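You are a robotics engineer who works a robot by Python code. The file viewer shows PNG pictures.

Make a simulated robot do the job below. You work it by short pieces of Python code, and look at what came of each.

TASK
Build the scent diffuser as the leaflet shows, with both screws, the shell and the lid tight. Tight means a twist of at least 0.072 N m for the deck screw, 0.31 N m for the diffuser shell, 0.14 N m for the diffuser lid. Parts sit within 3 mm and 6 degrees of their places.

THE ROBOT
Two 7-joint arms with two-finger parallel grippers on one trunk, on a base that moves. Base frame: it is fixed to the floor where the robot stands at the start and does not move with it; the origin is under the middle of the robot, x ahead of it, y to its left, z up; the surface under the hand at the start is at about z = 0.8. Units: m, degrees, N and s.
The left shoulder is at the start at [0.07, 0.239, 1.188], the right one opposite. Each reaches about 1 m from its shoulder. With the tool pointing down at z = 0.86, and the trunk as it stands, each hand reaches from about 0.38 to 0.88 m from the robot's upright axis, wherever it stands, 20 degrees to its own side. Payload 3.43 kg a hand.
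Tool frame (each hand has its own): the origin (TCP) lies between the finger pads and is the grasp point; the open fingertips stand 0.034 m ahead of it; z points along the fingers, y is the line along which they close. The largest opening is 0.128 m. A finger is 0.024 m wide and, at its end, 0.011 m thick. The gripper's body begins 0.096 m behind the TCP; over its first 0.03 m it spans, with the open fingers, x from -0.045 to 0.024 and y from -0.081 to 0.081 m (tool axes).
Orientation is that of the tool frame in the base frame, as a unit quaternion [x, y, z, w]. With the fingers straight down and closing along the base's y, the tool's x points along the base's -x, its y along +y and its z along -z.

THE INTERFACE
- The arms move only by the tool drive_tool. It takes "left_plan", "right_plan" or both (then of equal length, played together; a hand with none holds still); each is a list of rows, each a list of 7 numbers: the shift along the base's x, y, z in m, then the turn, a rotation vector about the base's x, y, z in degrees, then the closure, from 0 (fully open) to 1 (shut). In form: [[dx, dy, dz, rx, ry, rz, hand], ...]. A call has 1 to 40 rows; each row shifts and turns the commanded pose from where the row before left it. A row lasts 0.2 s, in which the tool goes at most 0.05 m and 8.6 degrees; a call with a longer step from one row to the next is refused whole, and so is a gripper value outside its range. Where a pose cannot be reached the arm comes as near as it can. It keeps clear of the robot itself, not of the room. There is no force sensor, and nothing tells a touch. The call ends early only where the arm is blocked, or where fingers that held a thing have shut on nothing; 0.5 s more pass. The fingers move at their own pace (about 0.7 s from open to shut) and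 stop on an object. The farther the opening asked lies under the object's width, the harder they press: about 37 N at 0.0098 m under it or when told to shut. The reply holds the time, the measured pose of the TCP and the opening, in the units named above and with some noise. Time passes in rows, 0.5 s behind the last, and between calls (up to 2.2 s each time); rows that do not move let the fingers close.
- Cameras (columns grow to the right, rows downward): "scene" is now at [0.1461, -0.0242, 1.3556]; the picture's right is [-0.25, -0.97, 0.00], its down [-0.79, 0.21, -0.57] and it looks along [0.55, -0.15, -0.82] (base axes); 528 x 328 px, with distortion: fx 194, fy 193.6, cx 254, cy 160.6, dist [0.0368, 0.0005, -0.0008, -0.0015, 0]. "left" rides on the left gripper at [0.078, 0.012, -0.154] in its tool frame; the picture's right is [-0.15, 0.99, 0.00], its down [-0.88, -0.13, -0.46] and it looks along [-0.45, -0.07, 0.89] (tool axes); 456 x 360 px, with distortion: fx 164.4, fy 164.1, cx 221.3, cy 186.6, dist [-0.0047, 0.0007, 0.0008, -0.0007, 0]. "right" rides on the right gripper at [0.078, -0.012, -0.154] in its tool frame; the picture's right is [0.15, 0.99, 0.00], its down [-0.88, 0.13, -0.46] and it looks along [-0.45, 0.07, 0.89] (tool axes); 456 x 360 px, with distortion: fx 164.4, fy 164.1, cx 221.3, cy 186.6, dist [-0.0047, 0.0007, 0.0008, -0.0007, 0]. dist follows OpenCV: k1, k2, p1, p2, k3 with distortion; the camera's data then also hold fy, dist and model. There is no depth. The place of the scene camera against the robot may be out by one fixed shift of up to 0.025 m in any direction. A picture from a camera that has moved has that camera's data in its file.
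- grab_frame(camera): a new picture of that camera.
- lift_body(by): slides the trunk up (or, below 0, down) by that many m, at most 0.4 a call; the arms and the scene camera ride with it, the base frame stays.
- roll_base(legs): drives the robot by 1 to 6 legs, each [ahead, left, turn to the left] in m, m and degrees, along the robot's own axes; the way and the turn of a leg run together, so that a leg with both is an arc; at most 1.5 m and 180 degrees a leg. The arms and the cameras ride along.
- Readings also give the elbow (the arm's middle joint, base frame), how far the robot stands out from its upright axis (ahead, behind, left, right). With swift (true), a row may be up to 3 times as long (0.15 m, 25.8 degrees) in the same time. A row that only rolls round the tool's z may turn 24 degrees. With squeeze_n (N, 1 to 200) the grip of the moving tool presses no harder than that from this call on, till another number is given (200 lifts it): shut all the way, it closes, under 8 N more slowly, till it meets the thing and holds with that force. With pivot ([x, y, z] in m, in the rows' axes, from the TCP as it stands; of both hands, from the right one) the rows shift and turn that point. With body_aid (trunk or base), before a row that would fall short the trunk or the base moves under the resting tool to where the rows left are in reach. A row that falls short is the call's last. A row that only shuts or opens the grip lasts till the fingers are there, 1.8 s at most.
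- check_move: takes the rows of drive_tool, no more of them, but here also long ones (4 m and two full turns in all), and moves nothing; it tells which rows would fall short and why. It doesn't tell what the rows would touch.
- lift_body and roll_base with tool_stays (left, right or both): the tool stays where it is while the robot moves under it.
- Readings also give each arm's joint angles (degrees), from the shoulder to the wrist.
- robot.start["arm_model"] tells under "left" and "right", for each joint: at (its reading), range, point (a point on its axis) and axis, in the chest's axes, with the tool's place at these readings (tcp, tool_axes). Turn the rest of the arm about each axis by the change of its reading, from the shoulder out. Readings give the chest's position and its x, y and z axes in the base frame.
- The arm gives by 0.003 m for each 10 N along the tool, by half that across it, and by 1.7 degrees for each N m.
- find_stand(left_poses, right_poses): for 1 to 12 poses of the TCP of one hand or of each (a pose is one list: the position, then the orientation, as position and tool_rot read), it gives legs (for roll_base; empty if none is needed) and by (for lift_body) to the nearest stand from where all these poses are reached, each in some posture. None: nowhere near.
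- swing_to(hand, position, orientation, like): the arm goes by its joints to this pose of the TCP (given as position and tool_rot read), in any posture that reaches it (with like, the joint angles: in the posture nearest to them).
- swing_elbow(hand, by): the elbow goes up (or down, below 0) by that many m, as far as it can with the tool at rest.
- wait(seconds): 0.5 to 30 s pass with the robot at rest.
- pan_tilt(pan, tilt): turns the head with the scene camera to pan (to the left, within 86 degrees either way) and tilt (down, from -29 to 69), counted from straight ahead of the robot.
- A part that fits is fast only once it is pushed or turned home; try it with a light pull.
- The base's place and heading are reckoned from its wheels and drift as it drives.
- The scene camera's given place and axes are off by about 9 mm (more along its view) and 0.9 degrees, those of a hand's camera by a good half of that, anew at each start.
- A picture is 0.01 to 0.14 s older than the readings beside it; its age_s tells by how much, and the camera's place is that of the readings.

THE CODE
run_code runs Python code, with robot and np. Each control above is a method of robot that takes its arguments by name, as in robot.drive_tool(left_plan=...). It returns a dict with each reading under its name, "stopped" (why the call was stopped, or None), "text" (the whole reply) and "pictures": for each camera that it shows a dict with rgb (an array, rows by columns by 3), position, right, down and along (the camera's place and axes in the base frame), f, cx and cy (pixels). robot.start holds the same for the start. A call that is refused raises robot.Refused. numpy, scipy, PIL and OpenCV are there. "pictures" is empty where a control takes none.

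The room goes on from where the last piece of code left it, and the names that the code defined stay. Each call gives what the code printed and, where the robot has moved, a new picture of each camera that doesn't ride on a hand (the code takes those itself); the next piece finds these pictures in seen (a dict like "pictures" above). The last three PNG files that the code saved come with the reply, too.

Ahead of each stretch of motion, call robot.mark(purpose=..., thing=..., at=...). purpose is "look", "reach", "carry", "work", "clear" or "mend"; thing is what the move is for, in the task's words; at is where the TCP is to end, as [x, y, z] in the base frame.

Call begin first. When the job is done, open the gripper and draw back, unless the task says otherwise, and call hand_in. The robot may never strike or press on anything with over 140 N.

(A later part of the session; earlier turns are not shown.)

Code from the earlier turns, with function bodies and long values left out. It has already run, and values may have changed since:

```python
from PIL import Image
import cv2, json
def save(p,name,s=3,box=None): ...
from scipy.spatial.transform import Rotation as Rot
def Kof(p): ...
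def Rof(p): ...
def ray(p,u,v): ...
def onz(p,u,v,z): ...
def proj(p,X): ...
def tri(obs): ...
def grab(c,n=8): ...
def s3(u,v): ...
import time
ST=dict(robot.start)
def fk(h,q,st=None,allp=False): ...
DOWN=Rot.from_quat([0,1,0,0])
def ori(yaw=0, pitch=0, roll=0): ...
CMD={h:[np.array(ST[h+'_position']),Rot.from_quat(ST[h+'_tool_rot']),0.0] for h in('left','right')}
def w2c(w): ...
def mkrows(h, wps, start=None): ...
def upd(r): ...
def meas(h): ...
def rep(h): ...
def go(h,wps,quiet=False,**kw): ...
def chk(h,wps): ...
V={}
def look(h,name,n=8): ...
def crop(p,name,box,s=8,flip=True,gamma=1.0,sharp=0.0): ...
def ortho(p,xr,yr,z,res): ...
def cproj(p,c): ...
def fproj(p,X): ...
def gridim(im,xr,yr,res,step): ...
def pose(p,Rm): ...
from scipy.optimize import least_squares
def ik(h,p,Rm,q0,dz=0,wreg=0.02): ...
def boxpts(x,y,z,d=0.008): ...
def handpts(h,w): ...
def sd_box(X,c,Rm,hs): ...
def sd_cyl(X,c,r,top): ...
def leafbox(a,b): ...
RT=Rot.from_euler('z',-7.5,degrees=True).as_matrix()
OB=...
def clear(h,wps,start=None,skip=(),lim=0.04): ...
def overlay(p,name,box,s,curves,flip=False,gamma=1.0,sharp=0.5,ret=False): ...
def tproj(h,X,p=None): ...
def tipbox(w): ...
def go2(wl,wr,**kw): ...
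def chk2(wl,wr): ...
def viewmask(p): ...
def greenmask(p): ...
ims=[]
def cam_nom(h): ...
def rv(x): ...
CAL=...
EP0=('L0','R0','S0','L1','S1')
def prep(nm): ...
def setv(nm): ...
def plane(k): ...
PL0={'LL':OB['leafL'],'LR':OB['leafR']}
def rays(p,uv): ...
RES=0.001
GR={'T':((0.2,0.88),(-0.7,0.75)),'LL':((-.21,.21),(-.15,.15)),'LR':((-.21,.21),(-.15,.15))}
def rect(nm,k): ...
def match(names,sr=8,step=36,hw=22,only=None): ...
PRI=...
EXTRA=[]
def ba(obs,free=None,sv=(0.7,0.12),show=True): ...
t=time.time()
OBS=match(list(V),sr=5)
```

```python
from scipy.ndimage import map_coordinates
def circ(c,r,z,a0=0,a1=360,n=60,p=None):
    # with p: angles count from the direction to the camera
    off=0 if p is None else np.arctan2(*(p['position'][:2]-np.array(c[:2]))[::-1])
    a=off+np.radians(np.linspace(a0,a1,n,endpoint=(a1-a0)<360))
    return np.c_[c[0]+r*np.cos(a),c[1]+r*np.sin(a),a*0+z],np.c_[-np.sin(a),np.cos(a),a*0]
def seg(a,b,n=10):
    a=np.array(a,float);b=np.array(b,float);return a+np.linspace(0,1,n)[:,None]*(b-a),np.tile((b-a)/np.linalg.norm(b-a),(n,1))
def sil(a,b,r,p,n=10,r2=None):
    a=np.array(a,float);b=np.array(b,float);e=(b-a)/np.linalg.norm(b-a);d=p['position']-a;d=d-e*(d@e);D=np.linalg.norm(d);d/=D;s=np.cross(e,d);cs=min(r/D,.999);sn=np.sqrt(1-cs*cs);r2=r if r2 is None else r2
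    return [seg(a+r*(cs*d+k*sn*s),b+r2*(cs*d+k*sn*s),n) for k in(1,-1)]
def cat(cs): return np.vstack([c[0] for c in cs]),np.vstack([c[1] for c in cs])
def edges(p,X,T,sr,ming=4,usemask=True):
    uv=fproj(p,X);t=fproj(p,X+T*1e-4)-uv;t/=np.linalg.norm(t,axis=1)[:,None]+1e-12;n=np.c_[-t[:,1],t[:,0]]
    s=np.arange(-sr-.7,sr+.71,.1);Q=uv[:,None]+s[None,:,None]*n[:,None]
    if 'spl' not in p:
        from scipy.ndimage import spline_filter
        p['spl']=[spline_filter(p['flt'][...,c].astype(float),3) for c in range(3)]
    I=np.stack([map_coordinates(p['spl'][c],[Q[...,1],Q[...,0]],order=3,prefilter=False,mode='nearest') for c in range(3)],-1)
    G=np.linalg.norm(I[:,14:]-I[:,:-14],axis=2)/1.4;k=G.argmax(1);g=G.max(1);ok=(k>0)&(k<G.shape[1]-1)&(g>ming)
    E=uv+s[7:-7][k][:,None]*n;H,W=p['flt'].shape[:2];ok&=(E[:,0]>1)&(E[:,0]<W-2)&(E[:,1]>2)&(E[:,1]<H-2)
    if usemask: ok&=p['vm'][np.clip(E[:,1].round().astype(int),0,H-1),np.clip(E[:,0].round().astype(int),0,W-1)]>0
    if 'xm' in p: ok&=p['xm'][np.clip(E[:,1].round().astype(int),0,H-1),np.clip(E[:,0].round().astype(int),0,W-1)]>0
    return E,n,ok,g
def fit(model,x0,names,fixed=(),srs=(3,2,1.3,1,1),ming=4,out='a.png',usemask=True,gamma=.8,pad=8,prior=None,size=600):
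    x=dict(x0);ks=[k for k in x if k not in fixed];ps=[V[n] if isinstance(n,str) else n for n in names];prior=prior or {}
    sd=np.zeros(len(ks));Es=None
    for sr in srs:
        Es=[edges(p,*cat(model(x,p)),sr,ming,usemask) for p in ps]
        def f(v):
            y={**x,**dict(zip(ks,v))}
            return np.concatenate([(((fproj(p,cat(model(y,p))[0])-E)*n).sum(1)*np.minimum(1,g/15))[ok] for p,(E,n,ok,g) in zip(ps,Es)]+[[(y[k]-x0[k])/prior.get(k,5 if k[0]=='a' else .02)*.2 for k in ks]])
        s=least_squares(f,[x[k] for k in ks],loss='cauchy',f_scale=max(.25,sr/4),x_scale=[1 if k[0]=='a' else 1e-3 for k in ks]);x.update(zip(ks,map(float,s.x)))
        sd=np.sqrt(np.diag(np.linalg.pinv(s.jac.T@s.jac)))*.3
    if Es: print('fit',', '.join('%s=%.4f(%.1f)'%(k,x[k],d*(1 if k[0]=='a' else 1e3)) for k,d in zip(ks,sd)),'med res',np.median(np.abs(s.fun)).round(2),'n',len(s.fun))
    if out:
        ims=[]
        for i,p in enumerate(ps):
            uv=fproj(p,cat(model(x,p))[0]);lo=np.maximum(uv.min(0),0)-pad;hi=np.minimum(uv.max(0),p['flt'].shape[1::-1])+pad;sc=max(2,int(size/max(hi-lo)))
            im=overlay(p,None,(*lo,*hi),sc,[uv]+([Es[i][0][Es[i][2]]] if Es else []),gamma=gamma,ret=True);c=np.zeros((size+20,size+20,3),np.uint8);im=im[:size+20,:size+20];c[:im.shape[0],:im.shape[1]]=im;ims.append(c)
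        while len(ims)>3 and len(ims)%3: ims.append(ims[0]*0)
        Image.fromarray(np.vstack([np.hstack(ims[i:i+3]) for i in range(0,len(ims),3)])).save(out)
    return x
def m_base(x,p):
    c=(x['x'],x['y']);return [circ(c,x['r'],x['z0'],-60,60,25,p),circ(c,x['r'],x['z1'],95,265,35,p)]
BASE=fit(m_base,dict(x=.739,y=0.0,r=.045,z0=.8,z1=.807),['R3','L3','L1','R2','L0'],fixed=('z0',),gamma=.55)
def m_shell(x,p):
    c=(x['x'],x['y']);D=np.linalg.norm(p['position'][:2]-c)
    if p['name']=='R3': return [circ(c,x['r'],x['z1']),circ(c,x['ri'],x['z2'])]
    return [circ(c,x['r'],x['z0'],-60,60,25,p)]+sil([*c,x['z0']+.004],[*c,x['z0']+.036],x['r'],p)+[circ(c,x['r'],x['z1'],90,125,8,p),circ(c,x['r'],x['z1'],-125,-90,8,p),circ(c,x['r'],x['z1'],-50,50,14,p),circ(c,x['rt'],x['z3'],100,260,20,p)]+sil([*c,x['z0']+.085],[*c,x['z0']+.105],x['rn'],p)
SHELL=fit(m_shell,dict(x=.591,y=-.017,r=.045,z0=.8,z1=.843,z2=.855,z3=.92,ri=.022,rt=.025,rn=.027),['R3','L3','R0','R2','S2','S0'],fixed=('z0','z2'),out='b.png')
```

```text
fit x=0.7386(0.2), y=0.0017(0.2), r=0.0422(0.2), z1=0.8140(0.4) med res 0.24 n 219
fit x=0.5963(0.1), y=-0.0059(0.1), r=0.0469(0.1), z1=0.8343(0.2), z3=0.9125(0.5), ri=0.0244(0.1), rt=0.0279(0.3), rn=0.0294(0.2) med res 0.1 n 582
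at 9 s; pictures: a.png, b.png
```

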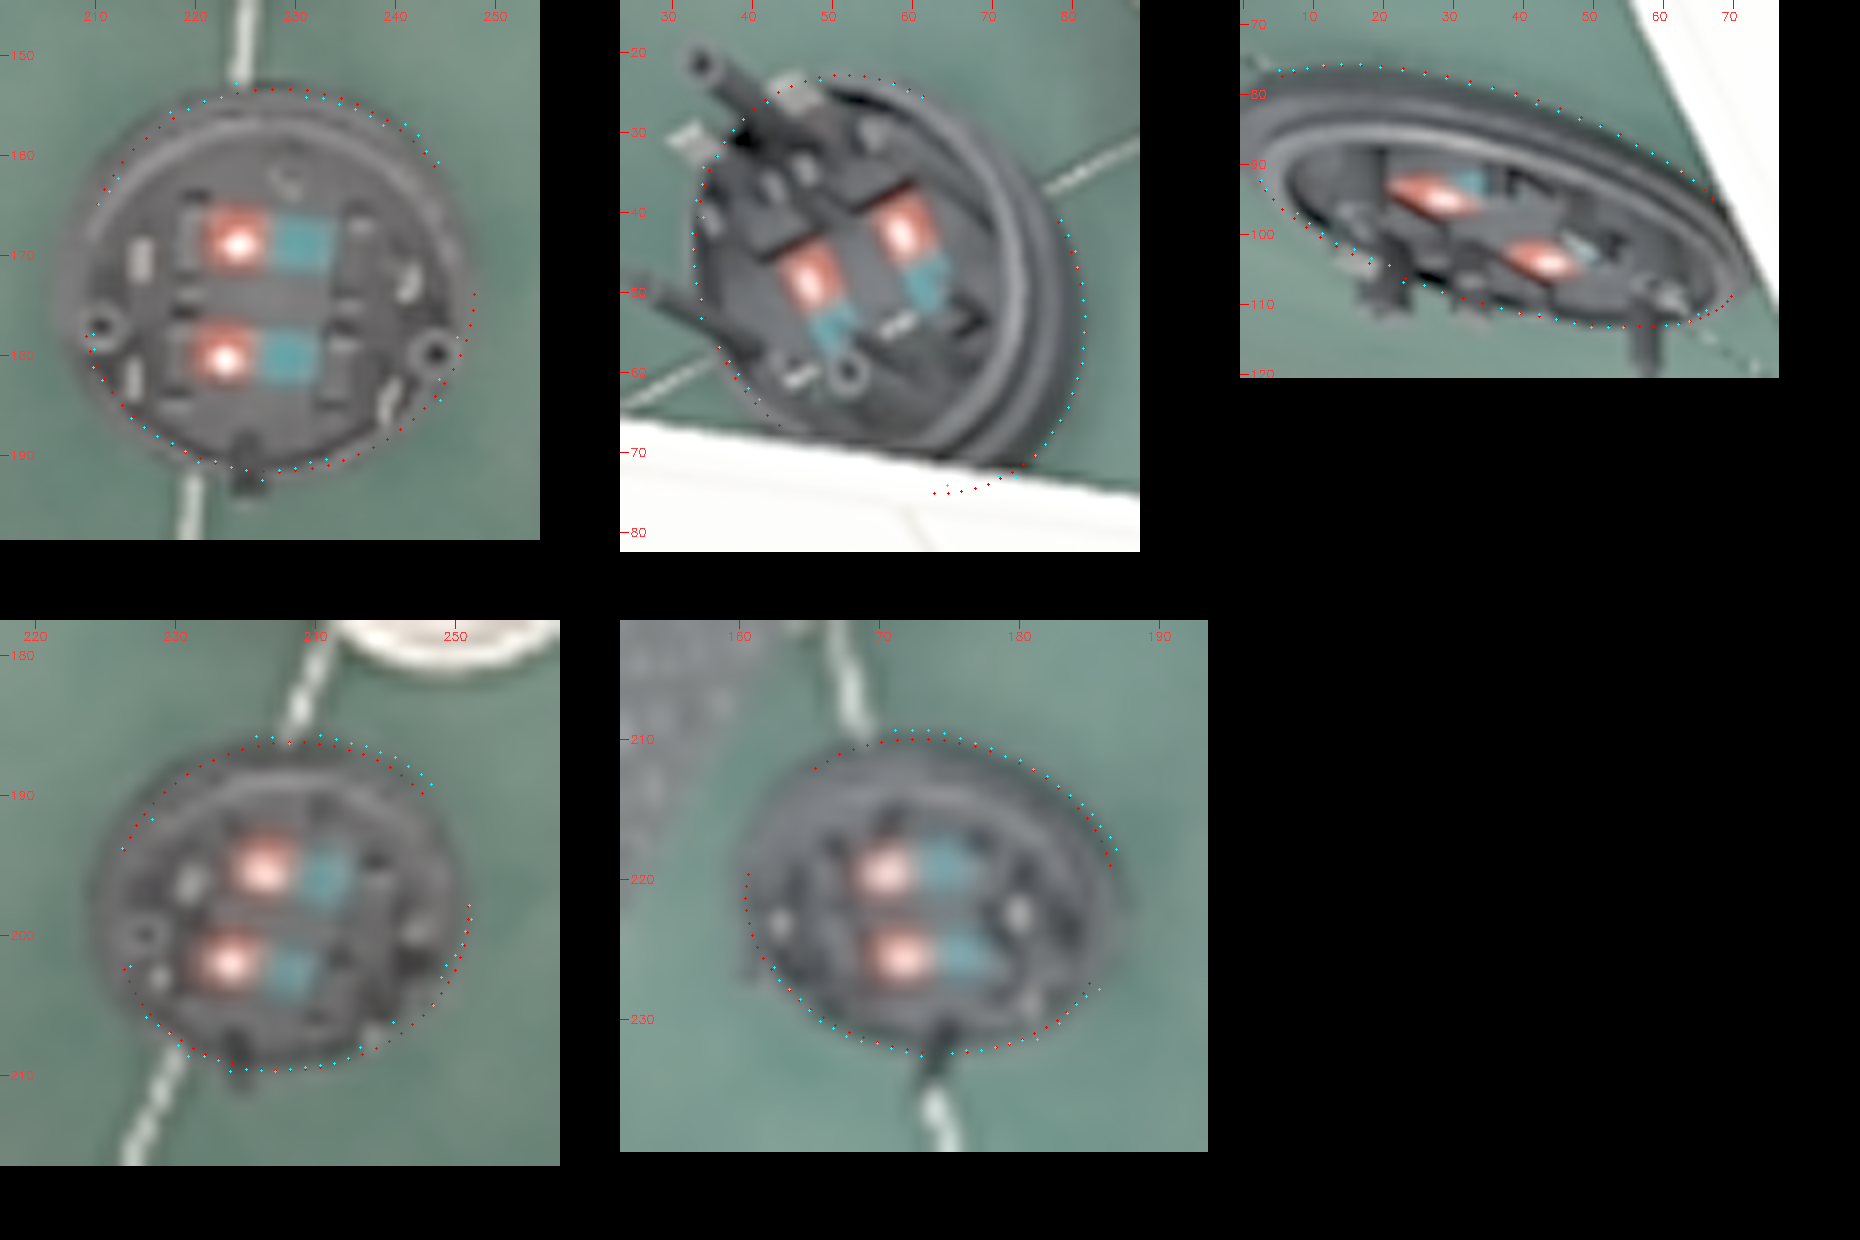

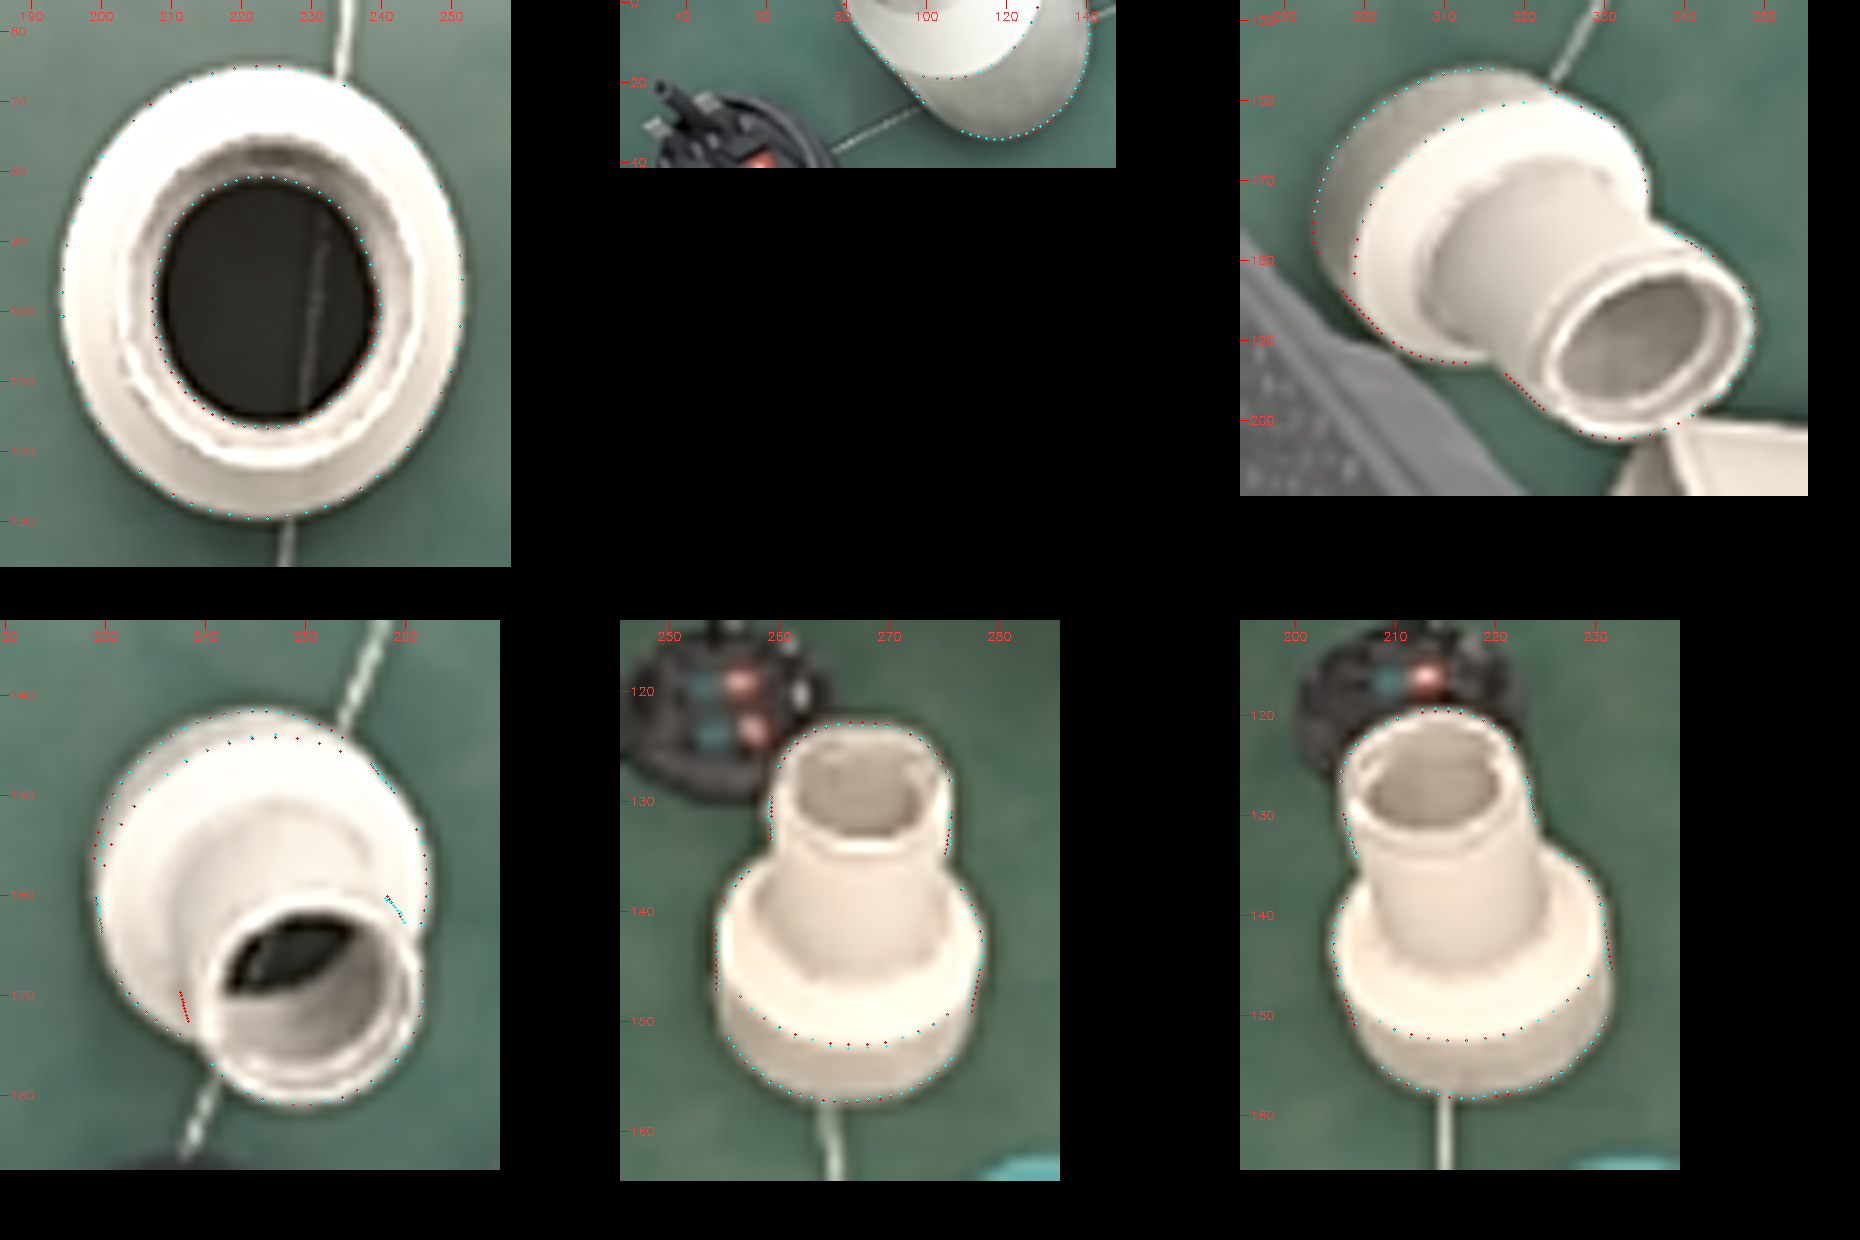

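```python
def blob(p,u,v,sign=-1,s=0.7,r=1.5,ch=None):
    g=p['flt'].mean(2) if ch is None else p['flt']@np.array(ch,np.float32)
    g=sign*(cv2.GaussianBlur(g,(0,0),s)-cv2.GaussianBlur(g,(0,0),s*2.2))
    a=np.arange(-r,r+.01,.05);U,W=np.meshgrid(u+a,v+a);I=map_coordinates(g,[W,U],order=3);k=I.argmax();return float(U.ravel()[k]),float(W.ravel()[k])
def trib(lst,sign=-1,**kw):
    X,e=tri([(V[n],*blob(V[n],u,v,sign,**kw)) for n,u,v in lst]);print(X,np.round(np.array(e)*1e3,2));return X
hA=trib([('R3',210.7,177),('L3',33.2,21.7)]);hB=trib([('R3',244,179.8),('L3',52,60)])
p1=trib([('R3',224.2,168.8),('L3',58.8,42.6),('L1',28.5,95)],1);p2=trib([('R3',223,180.3),('L3',47,48.7),('L1',44,104)],1)
print((hA+hB)/2,np.linalg.norm(hA-hB),np.degrees(np.arctan2(*(hB-hA)[1::-1])),np.linalg.norm(p1-p2),np.degrees(np.arctan2(*(p2-p1)[1::-1])))
print('pin',tri([(V['R3'],225,194),(V['L3'],23.5,48.3),(V['L1'],58,122)]))
print('sleeves',tri([(V['L3'],221,58),(V['R2'],*s3(1040,407)),(V['S2'],*s3(638,519))]),tri([(V['L3'],209,21),(V['S2'],*s3(688,514))]))
print('leaf corner',tri([(V['L3'],117,80),(V['R3'],281,139)]),tri([(V['L3'],213.5,97),(V['R3'],374,38)]),tri([(V['L3'],183,18),(V['R3'],280,24)]))
```

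```text
[ 0.7366 -0.0355  0.8296] [0.12 0.12]
[0.745  0.0339 0.8305] [0.08 0.08]
[ 0.728  -0.0062  0.8088] [0.22 0.16 0.15]
[ 0.7551 -0.0098  0.8085] [0.09 0.24 0.22]
[ 0.7408 -0.0008  0.83  ] 0.06987053448515614 83.1154888785377 0.027359568957110326 -7.66172885838076
pin (array([ 0.7768, -0.006 ,  0.8344]), [np.float64(0.0018116502178289974), np.float64(0.0011564867169534126), np.float64(0.001236367582782938)])
sleeves (array([0.4861, 0.2135, 0.8784]), [np.float64(0.0007480722189988939), np.float64(0.0007369147171372859), np.float64(0.0012364709051185395)]) (array([0.478 , 0.1602, 0.8777]), [np.float64(0.001422226057506995), np.float64(0.0014222260575069484)])
leaf corner (array([0.6671, 0.1072, 0.8069]), [np.float64(0.0014599940848411485), np.float64(0.0014599940848412018)]) (array([0.5166, 0.231 , 0.8097]), [np.float64(0.0009473294053639591), np.float64(0.0009473294053637274)]) (array([0.4974, 0.0829, 0.8093]), [np.float64(0.00014512928508458536), np.float64(0.00014512928508445905)])
at 9 s; pictures: none, as the robot has not moved
```

```python
OB['shell']=('c',[.5963,-.006],.047,.85);OB['neck']=('c',[.5963,-.006],.03,.913)
OB['sleeves']=('b',[.457,.163,.84],RT,np.array([.036,.062,.04]));OB['sltray']=('b',[.447,.165,.8],RT,np.array([.061,.075,.011]))
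OB['leafL']=('b',*plane('LL'),OB['leafL'][3]);OB['leafR']=('b',*plane('LR'),OB['leafR'][3])
def tcp(h):
    p=robot.grab_frame(camera=h)['pictures'][h];t,Rc=cam_nom(h);Rt=Rot.from_matrix(Rof(p)@Rc.T);a=p['position']-Rt.apply(t);return a,Rt
def sync(h):
    a,Rt=tcp(h);CMD[h]=[a,Rt,CMD[h][2]];return a
def ypr(Rm): return np.round((Rm*DOWN.inv()).as_euler('ZYX',degrees=True)*[1,-1,1],2)
def rep(h):
    p,Rm=meas(h);a,Rt=tcp(h)
    print(h,'t',ST['t'],'pos',a,'err mm',np.round((a-CMD[h][0])*1000,1),np.round((p-CMD[h][0])*1000,1),'rot err',np.round(np.degrees((Rt*CMD[h][1].inv()).as_rotvec()),2),'w',ST[h+'_width'],'q',ST[h+'_joint angles'],'stopped',ST['stopped'])
def shot(h,nm,n=8):
    look(h,nm,n);prep(nm);return V[nm]
sync('left');sync('right')
wl=[dict(p=[0.592,0.27,0.905],R=ori(88,-60),n=6,c=w2c(.108))];wr=[dict(p=[0.7408,-0.0008,0.885],R=ori(-10),n=6,c=w2c(.108))]
clear('left',wl+[dict(p=[0.592,0.138,0.828],c=w2c(.10))]);clear('right',wr)
r=go2(wl,wr)
for h,nm in(('left','L4'),('right','R4')): shot(h,nm); save(V[nm],nm+'.png',4,(0,0,456,260))
overlay(V['R4'],'a.png',(180,105,265,190),12,[fproj(V['R4'],[hA,hB,p1,p2]),fproj(V['R4'],circ((.7408,-.0008),.045,.805)[0])],gamma=.6)
```

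```text
left 10 rows; near: {'frame': (0.036, 'finger', 1), 'leafL': (0.002, 'body', 9), 'sleeves': (0.013, 'body', 9), 'sltray': (0.017, 'finger', 9), 'table': (0.001, 'finger', 9), 'fix': (0.039, 'body', 8)}
right 6 rows; near: {'leafL': (0.031, 'body', 5)}
left t 11.1 pos [0.5933 0.2712 0.9034] err mm [ 1.3  1.2 -1.6] [ 0.2  2.  -1.3] rot err [-0.3   0.14  0.31] w 0.1079 q [41.9, 39.0, -49.8, 93.9, -74.1, 61.5, -63.1] stopped None
right t 11.1 pos [0.7394 0.0004 0.886 ] err mm [-1.4  1.2  1. ] [-2.6  3.1  0.2] rot err [0.27 0.31 0.03] w 0.109 q [76.9, 23.7, -84.7, 65.6, -100.7, 84.9, -128.3] stopped None
at 11 s; pictures: scene, L4.png, R4.png, a.png
```

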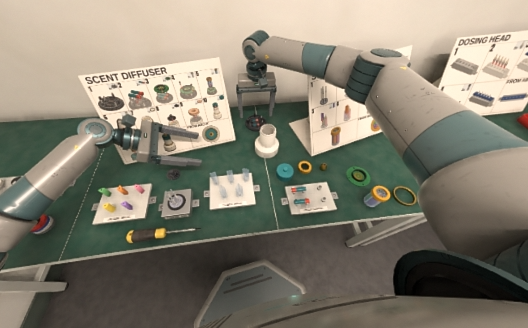

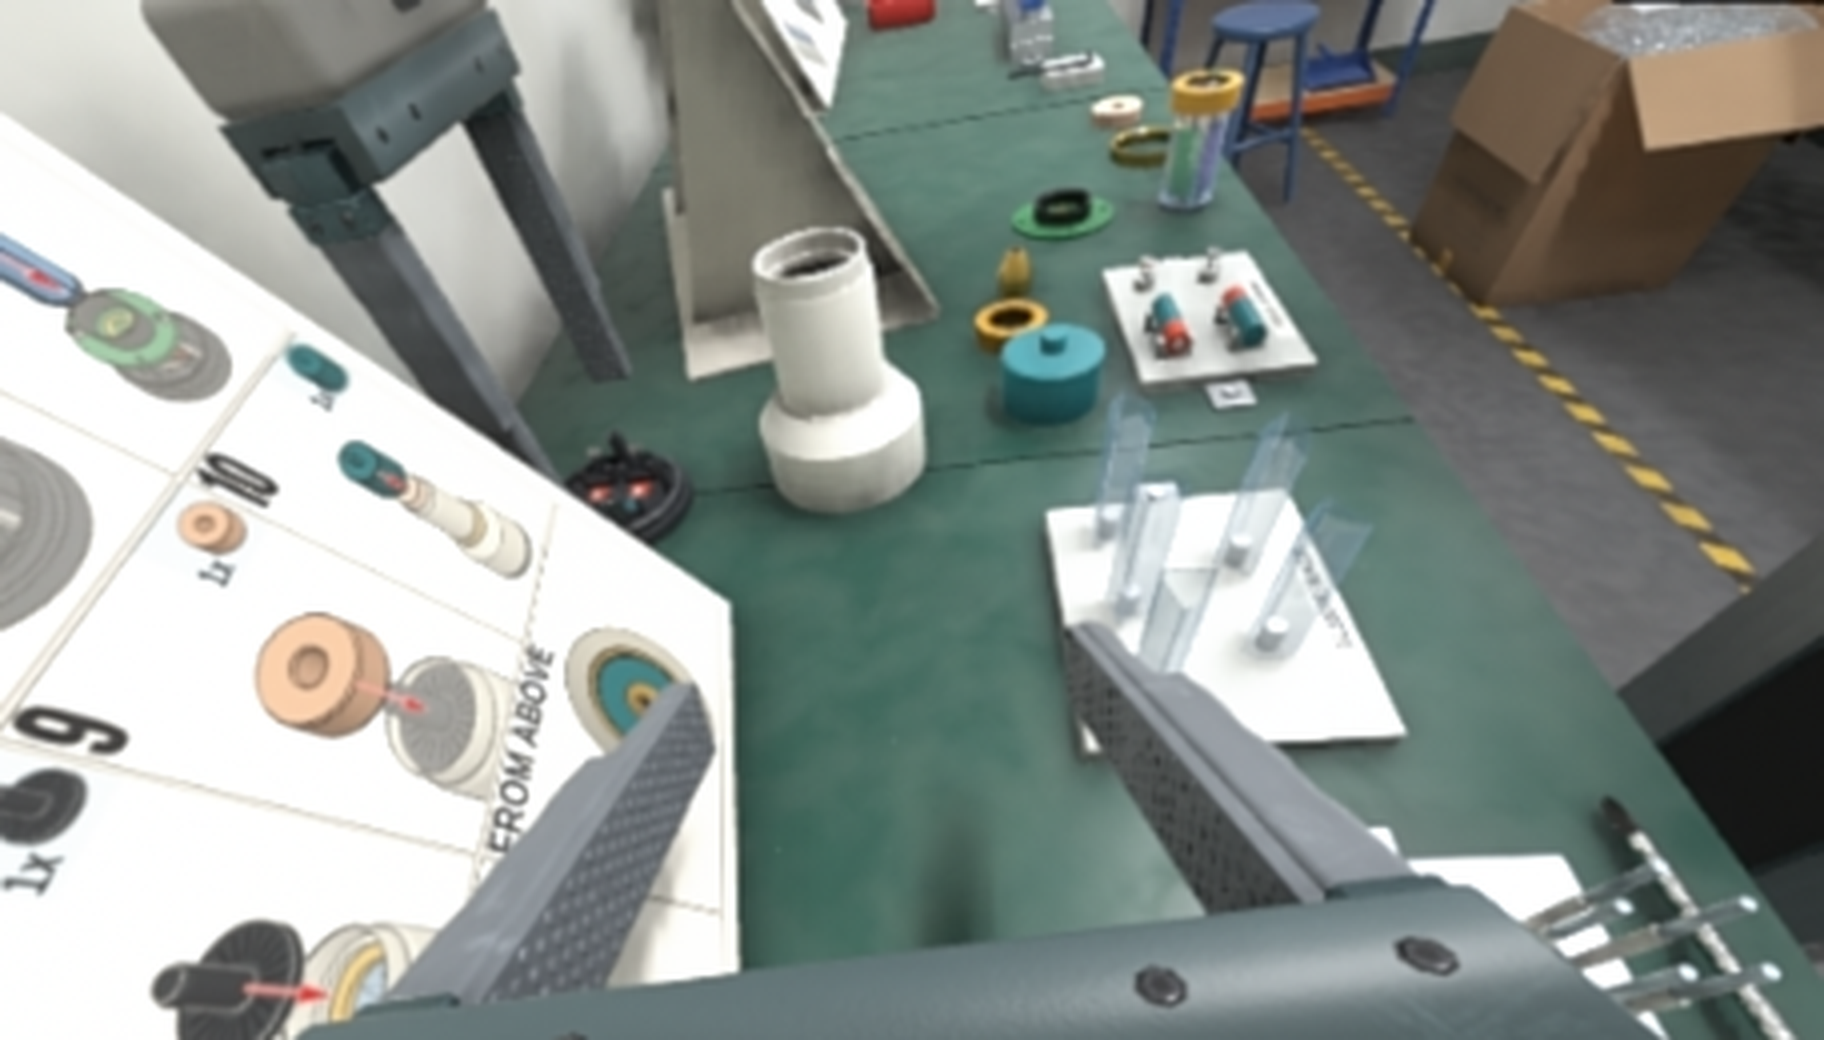

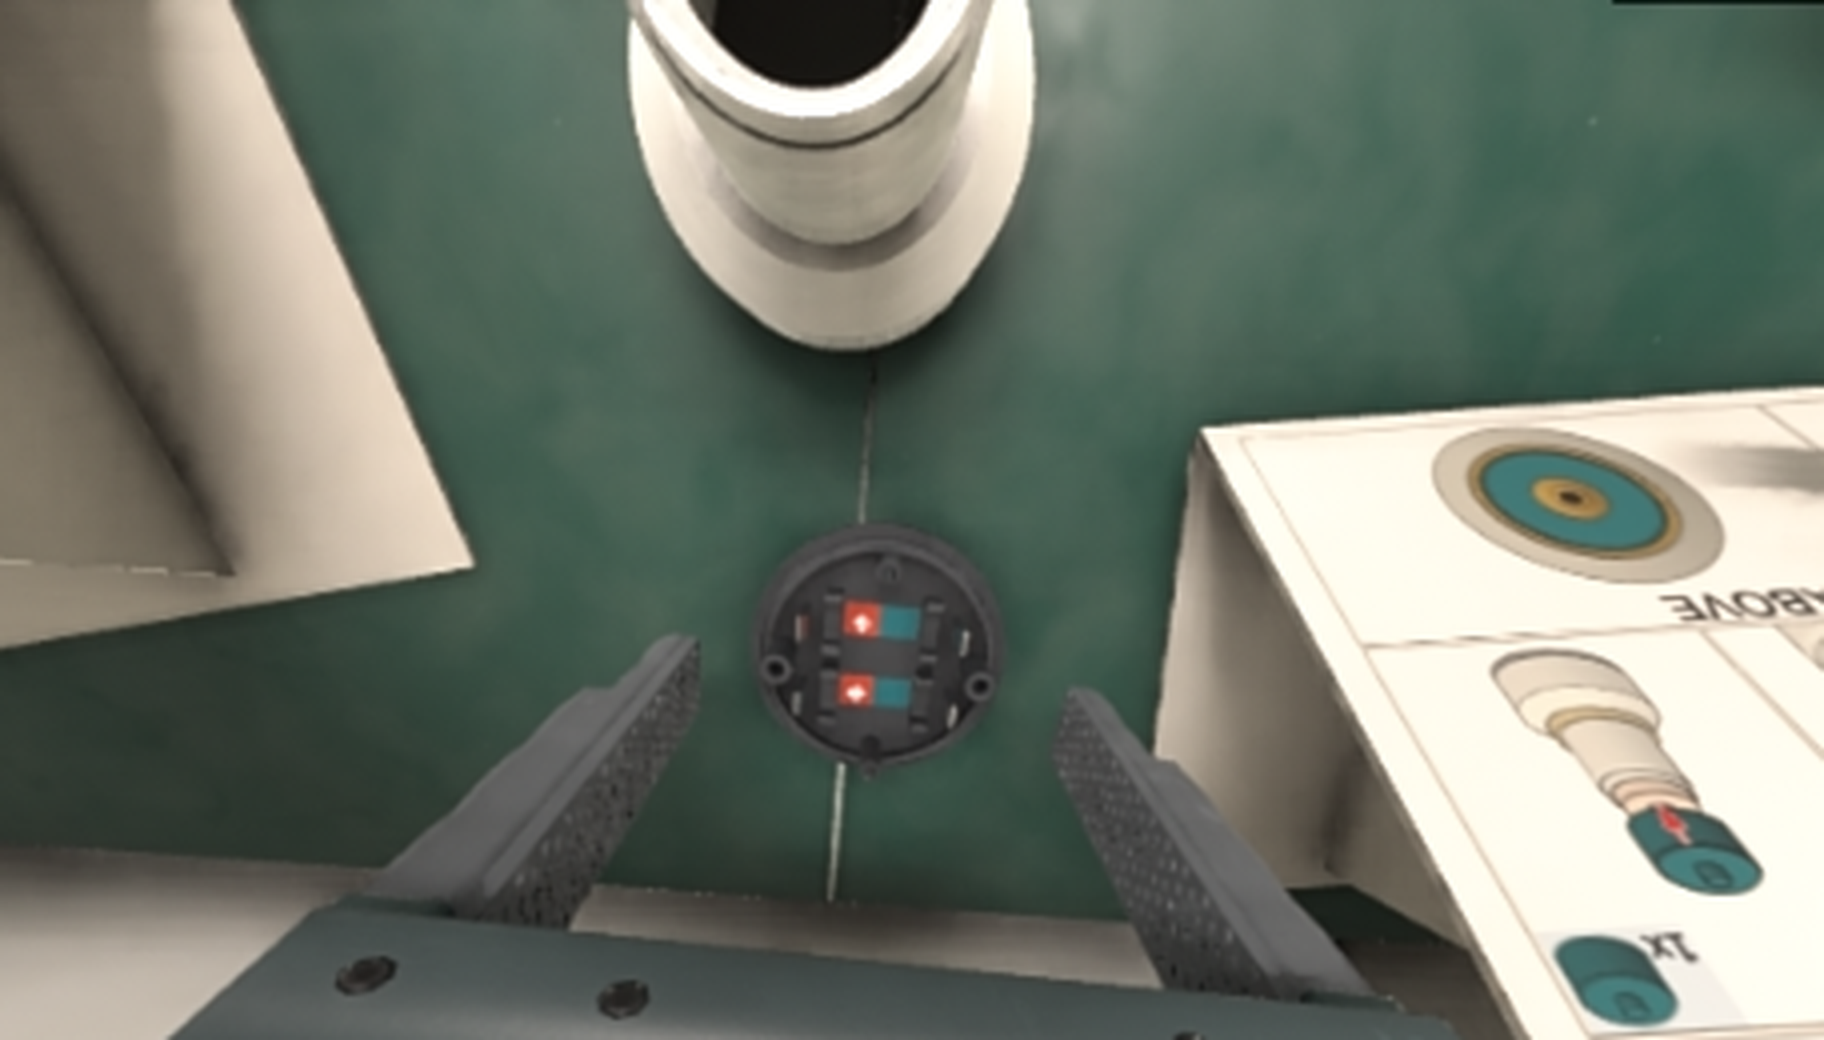

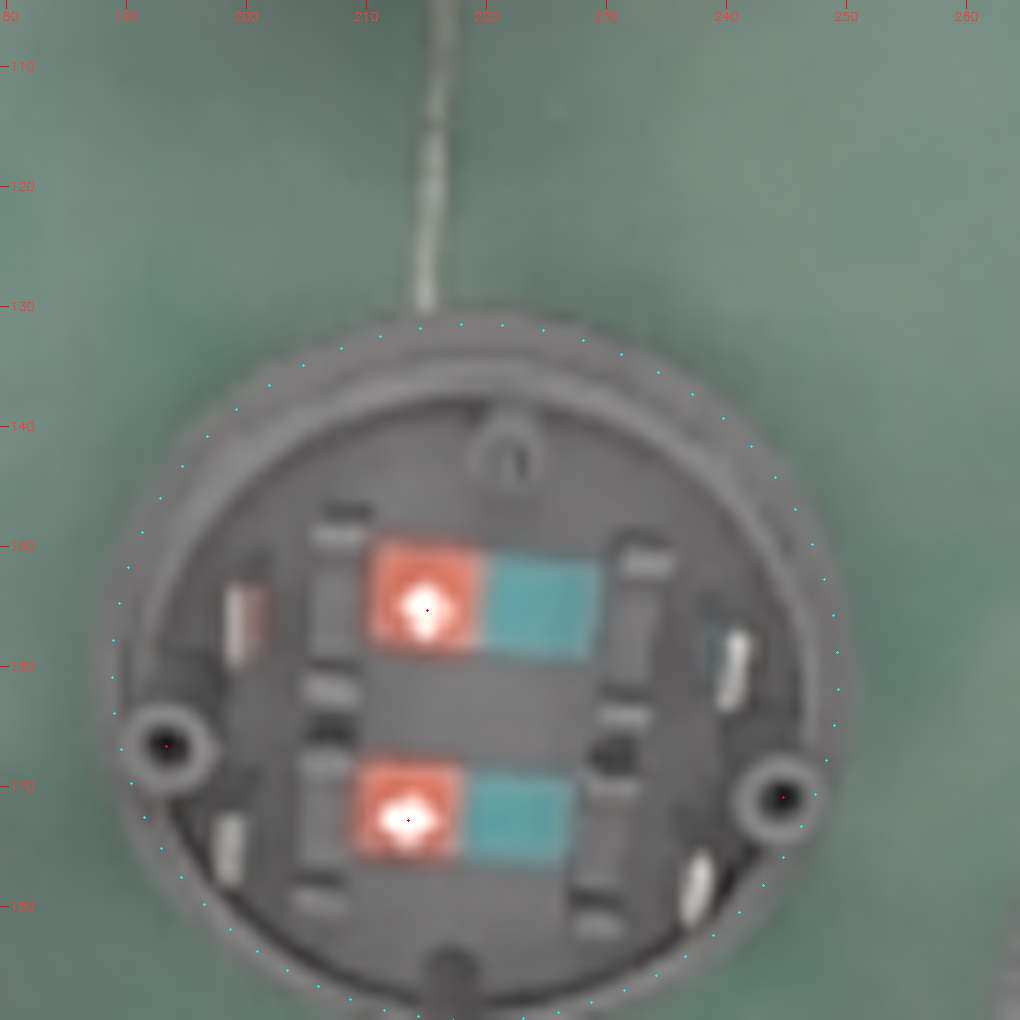

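```python
def toolview(p):
    h=p['hand'];t,Rc=cam_nom(h);c=CAL[h];q={k:p[k] for k in('flt','rgb','f','fy','cx','cy','dist','hand','st','name','vm')}
    q['position']=t+Rc@c[:3]*1e-3;q['right'],q['down'],q['along']=(Rc@rv(c[3:6])).T;return q
def m_fing(x,p):
    w=p['st'][p['hand']+'_width']/2+x['dw'];o=[]
    for k in(1,-1):
        y=x['y']+k*w;zt=x['z']
        o.append(seg([x['x']-.006,y,zt],[x['x']+.006,y,zt],12))
        o.append(seg([x['x']-x['h0'],y,zt-.004],[x['x']-x['h1'],y,zt-.08],30))
    return o
OBS=match(list(V),sr=5);ba(OBS,sv=(0.4,0.07))
for h,ns in(('left',['L1','L2','L3','L4']),('right',['R0','R2','R3','R4'])):
    fit(m_fing,dict(x=0,y=0,z=.034,dw=0,h0=.010,h1=.012),[toolview(V[n]) for n in ns],fixed=('x','dw'),usemask=False,out=h+'.png')
```

```text
left [ 1.45  1.99  3.88 -0.29  0.1   0.6   0.25] +- [0.58 0.34 0.58 0.05 0.05 0.05 0.11] 
right [ 0.21  0.4   1.65  0.05  0.3   0.5  -0.12] +- [0.73 0.47 0.64 0.05 0.05 0.06 0.13] 
scene [-7.68 -3.81 -7.22 -1.01  0.17 -0.09  0.25] +- [0.7  0.65 1.18 0.06 0.05 0.06 0.14] 
odo [-1.21 -0.35  0.03] +- [0.36 0.51 0.04] 
T [0.27] +- [0.51] 
LL [ 4.25  2.02 -0.32] +- [0.56 0.06 0.06] 
LR [ 0.32  2.1  -0.3 ] +- [0.67 0.08 0.07] 
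L0 [ 0.02  0.33 -0.01  0.05 -0.   -0.01] +- [0.37 0.29 0.3  0.04 0.05 0.04] (106, 0.12)
L1 [-0.32 -0.43  0.17 -0.   -0.02 -0.01] +- [0.33 0.29 0.28 0.04 0.05 0.05] (62, 0.05)
L2 [ 0.51 -0.22 -0.29 -0.01 -0.04  0.05] +- [0.32 0.3  0.28 0.04 0.05 0.05] (66, 0.05)
L3 [-0.07  0.11 -0.05 -0.06 -0.07  0.01] +- [0.29 0.28 0.28 0.05 0.05 0.05] (52, 0.1)
L4 [-0.22  0.16  0.18 -0.04  0.   -0.01] +- [0.32 0.31 0.33 0.05 0.05 0.05] (38, 0.14)
R0 [ 0.03 -0.01  0.52  0.04  0.07  0.04] +- [0.33 0.31 0.25 0.04 0.04 0.04] (135, 0.12)
R2 [ 0.2  -0.32  0.15 -0.01 -0.03 -0.11] +- [0.3  0.26 0.26 0.04 0.04 0.04] (174, 0.1)
R3 [-0.15  0.39  0.09 -0.   -0.01  0.04] +- [0.25 0.25 0.23 0.04 0.04 0.04] (83, 0.09)
R4 [-0.01 -0.01 -0.78 -0.03 -0.02  0.03] +- [0.29 0.27 0.29 0.06 0.06 0.05] (31, 0.2)
S0 [ 0.05  0.03 -0.1  -0.   -0.01 -0.  ] +- [0.3  0.29 0.28 0.04 0.04 0.04] (195, 0.07)
S1 [ 0.2   0.08  0.05  0.    0.01 -0.  ] +- [0.3  0.29 0.28 0.04 0.04 0.04] (197, 0.07)
S2 [-0.25 -0.1   0.06  0.    0.    0.01] +- [0.33 0.33 0.3  0.04 0.04 0.05] (239, 0.09)
fit y=0.0010(0.0), z=0.0305(0.2), h0=0.0108(0.1), h1=0.0112(0.1) med res 0.1 n 321
fit y=-0.0001(0.0), z=0.0302(0.3), h0=0.0105(0.1), h1=0.0110(0.1) med res 0.13 n 322
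at 11 s; pictures: left.png, right.png
```

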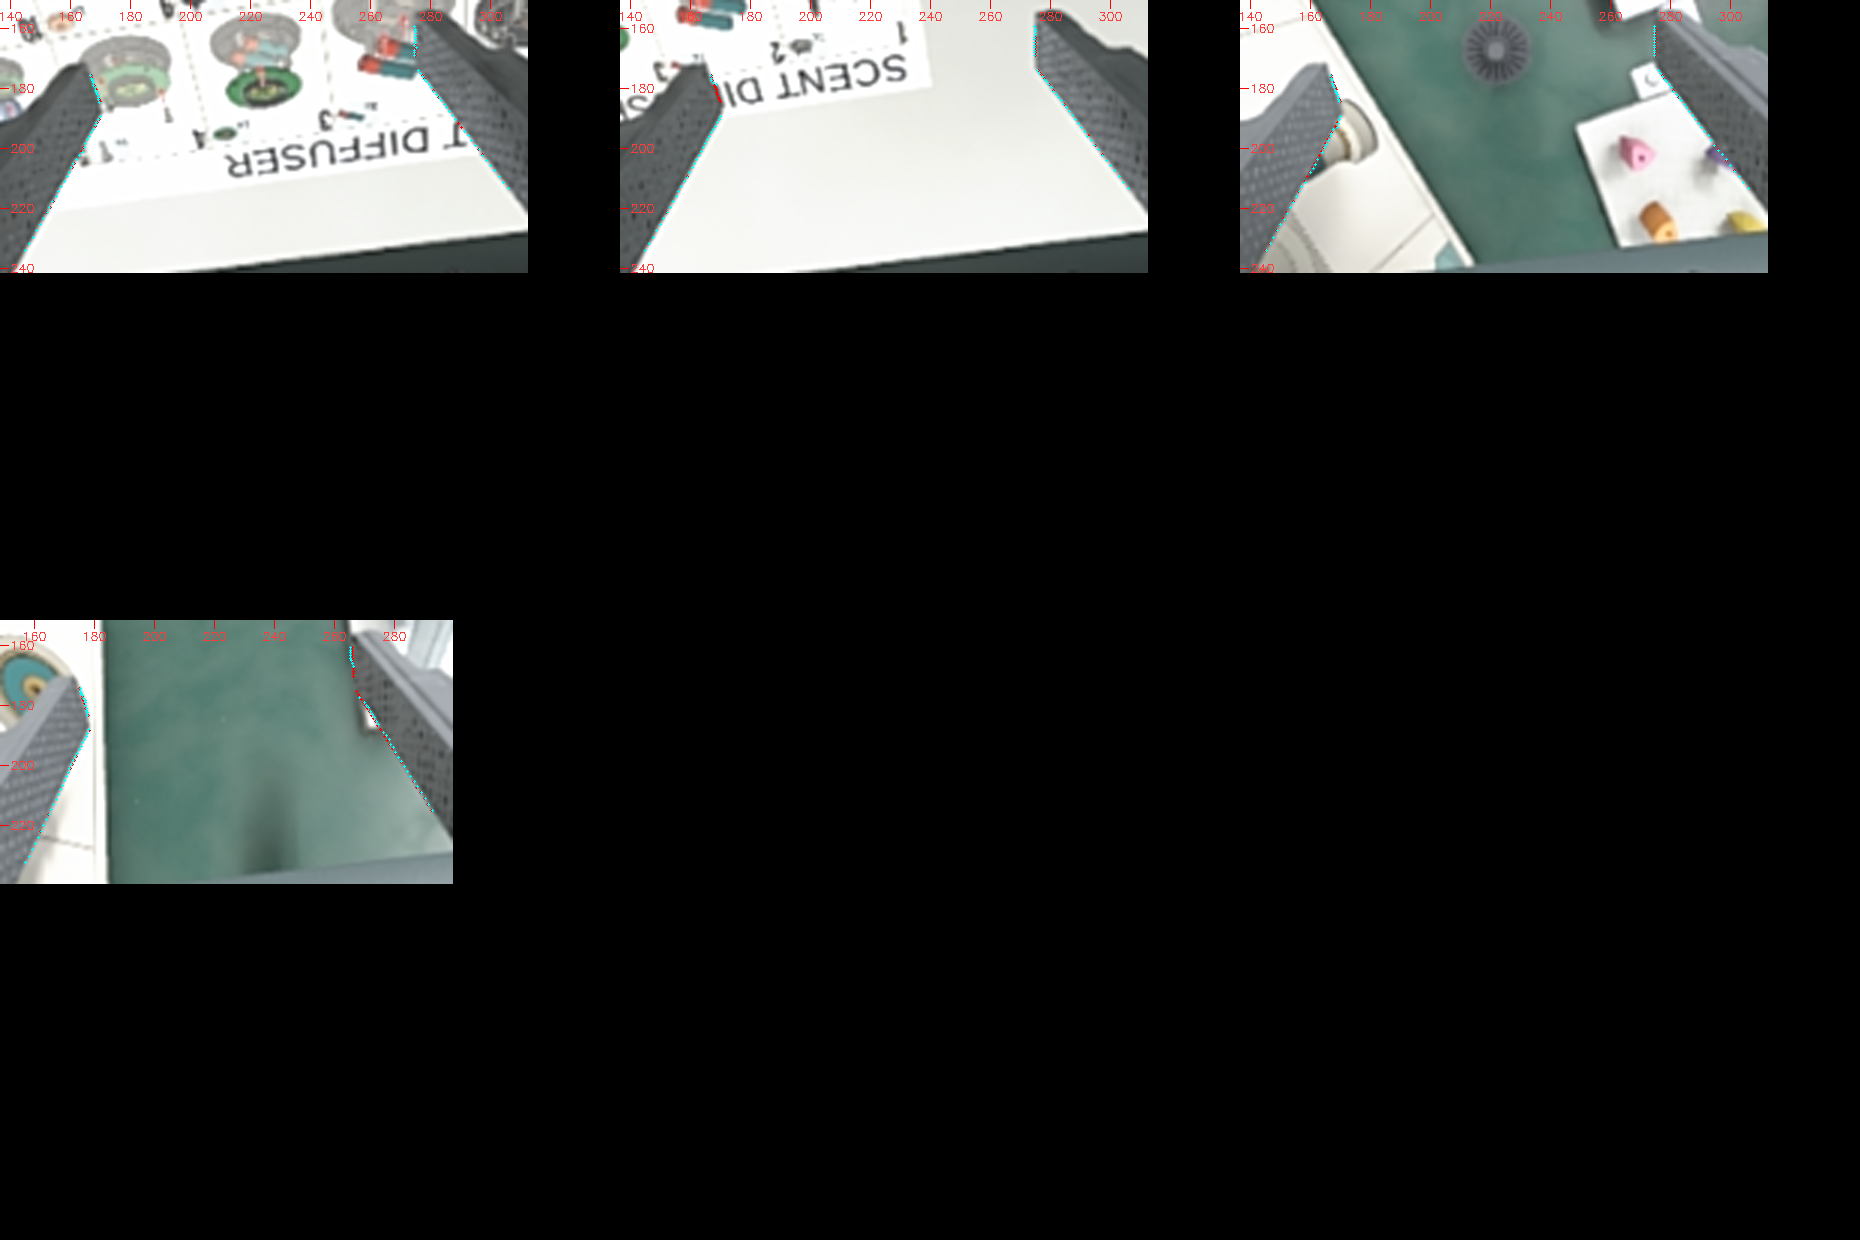

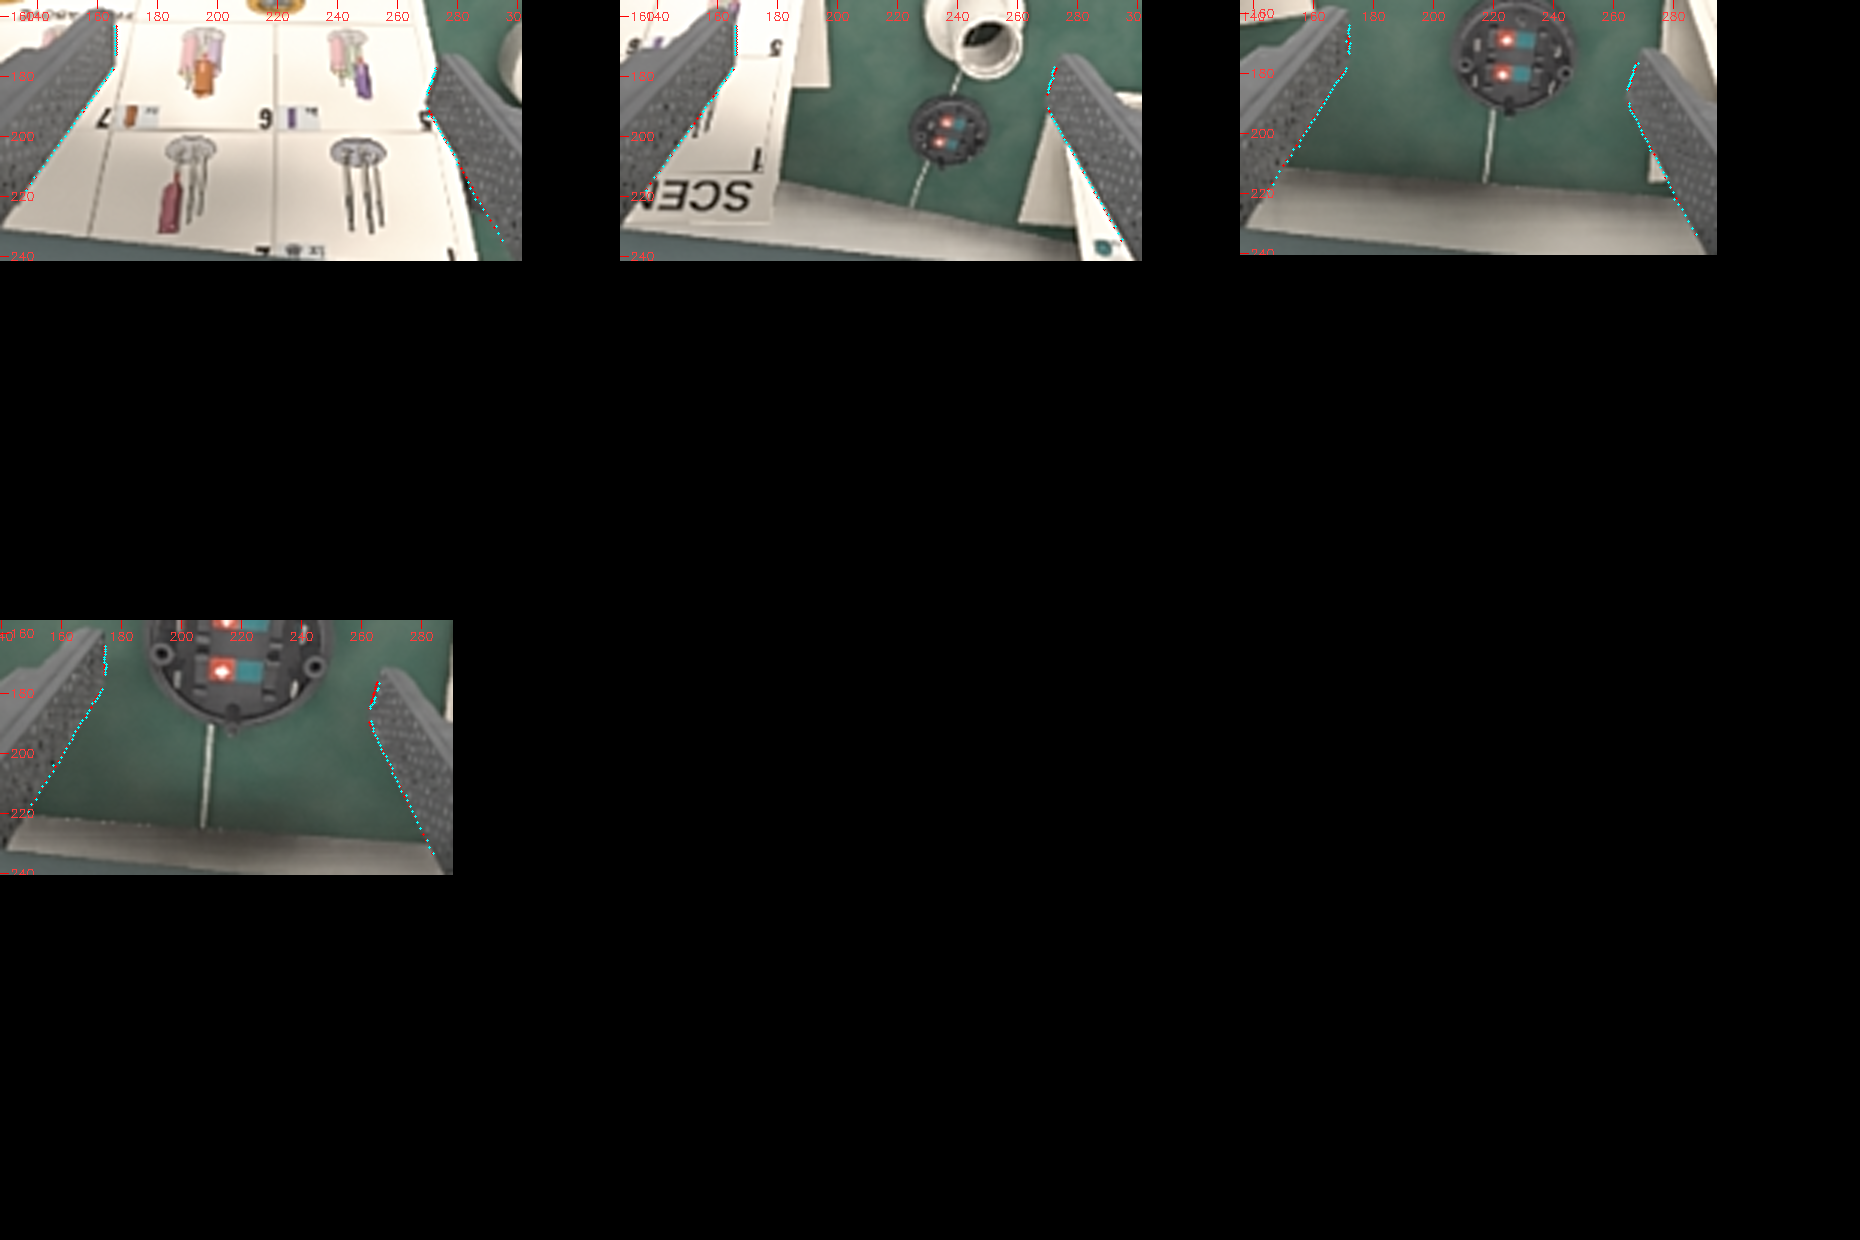

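```python
FC={h:fproj(toolview(V[n]),[0,y,.0303])[0] for h,n,y in(('left','L4',.0010),('right','R4',-.0001))}
def ex_f(): return np.array([(fproj(toolview(V[n]),[0,0,.0303])[0,0]-FC[h][0])/.15 for h,n in(('left','L4'),('right','R4'))])
EXTRA[:]=[ex_f]; ba(OBS,sv=(0.4,0.07),show=['left','right','T'])
sync('right')
go('right',[dict(p=[0.7408,-0.0008,0.842],R=ori(-10),n=2),dict(p=[0.7408,-0.0008,0.8355],n=2)])
go('right',[dict(c=1,n=1)],squeeze_n=20)
shot('right','R5');shot('left','L5')
overlay(V['R5'],'a.png',(160,110,280,215),9,[fproj(V['R5'],[hA,hB,p1,p2])],gamma=.6)
overlay(V['L5'],'b.png',(120,80,200,150),12,[fproj(V['L5'],[hA,hB,p1,p2])],gamma=.6)
```

```text
left [ 0.52  1.85  4.42 -0.3   0.11  0.61  0.28] +- [0.23 0.31 0.45 0.05 0.04 0.05 0.11] 
right [ 0.24  0.61  2.17  0.03  0.31  0.5  -0.04] +- [0.23 0.46 0.53 0.05 0.05 0.06 0.12] 
T [0.29] +- [0.35] 
right t 12.3 pos [ 0.7403 -0.0008  0.8344] err mm [-0.5 -0.  -1.1] [ 1.5  1.5 -0.4] rot err [ 0.06 -0.17  0.14] w 0.109 q [73.5, 22.2, -85.9, 61.8, -102.7, 80.5, -130.0] stopped None
right t 13.2 pos [0.7411 0.0008 0.8355] err mm [0.3 1.6 0. ] [ 1.2  1.6 -0.7] rot err [-0.11 -0.07  0.03] w 0.0925 q [73.5, 22.0, -86.0, 61.6, -102.7, 80.6, -130.1] stopped None
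at 13 s; pictures: scene, a.png, b.png
```

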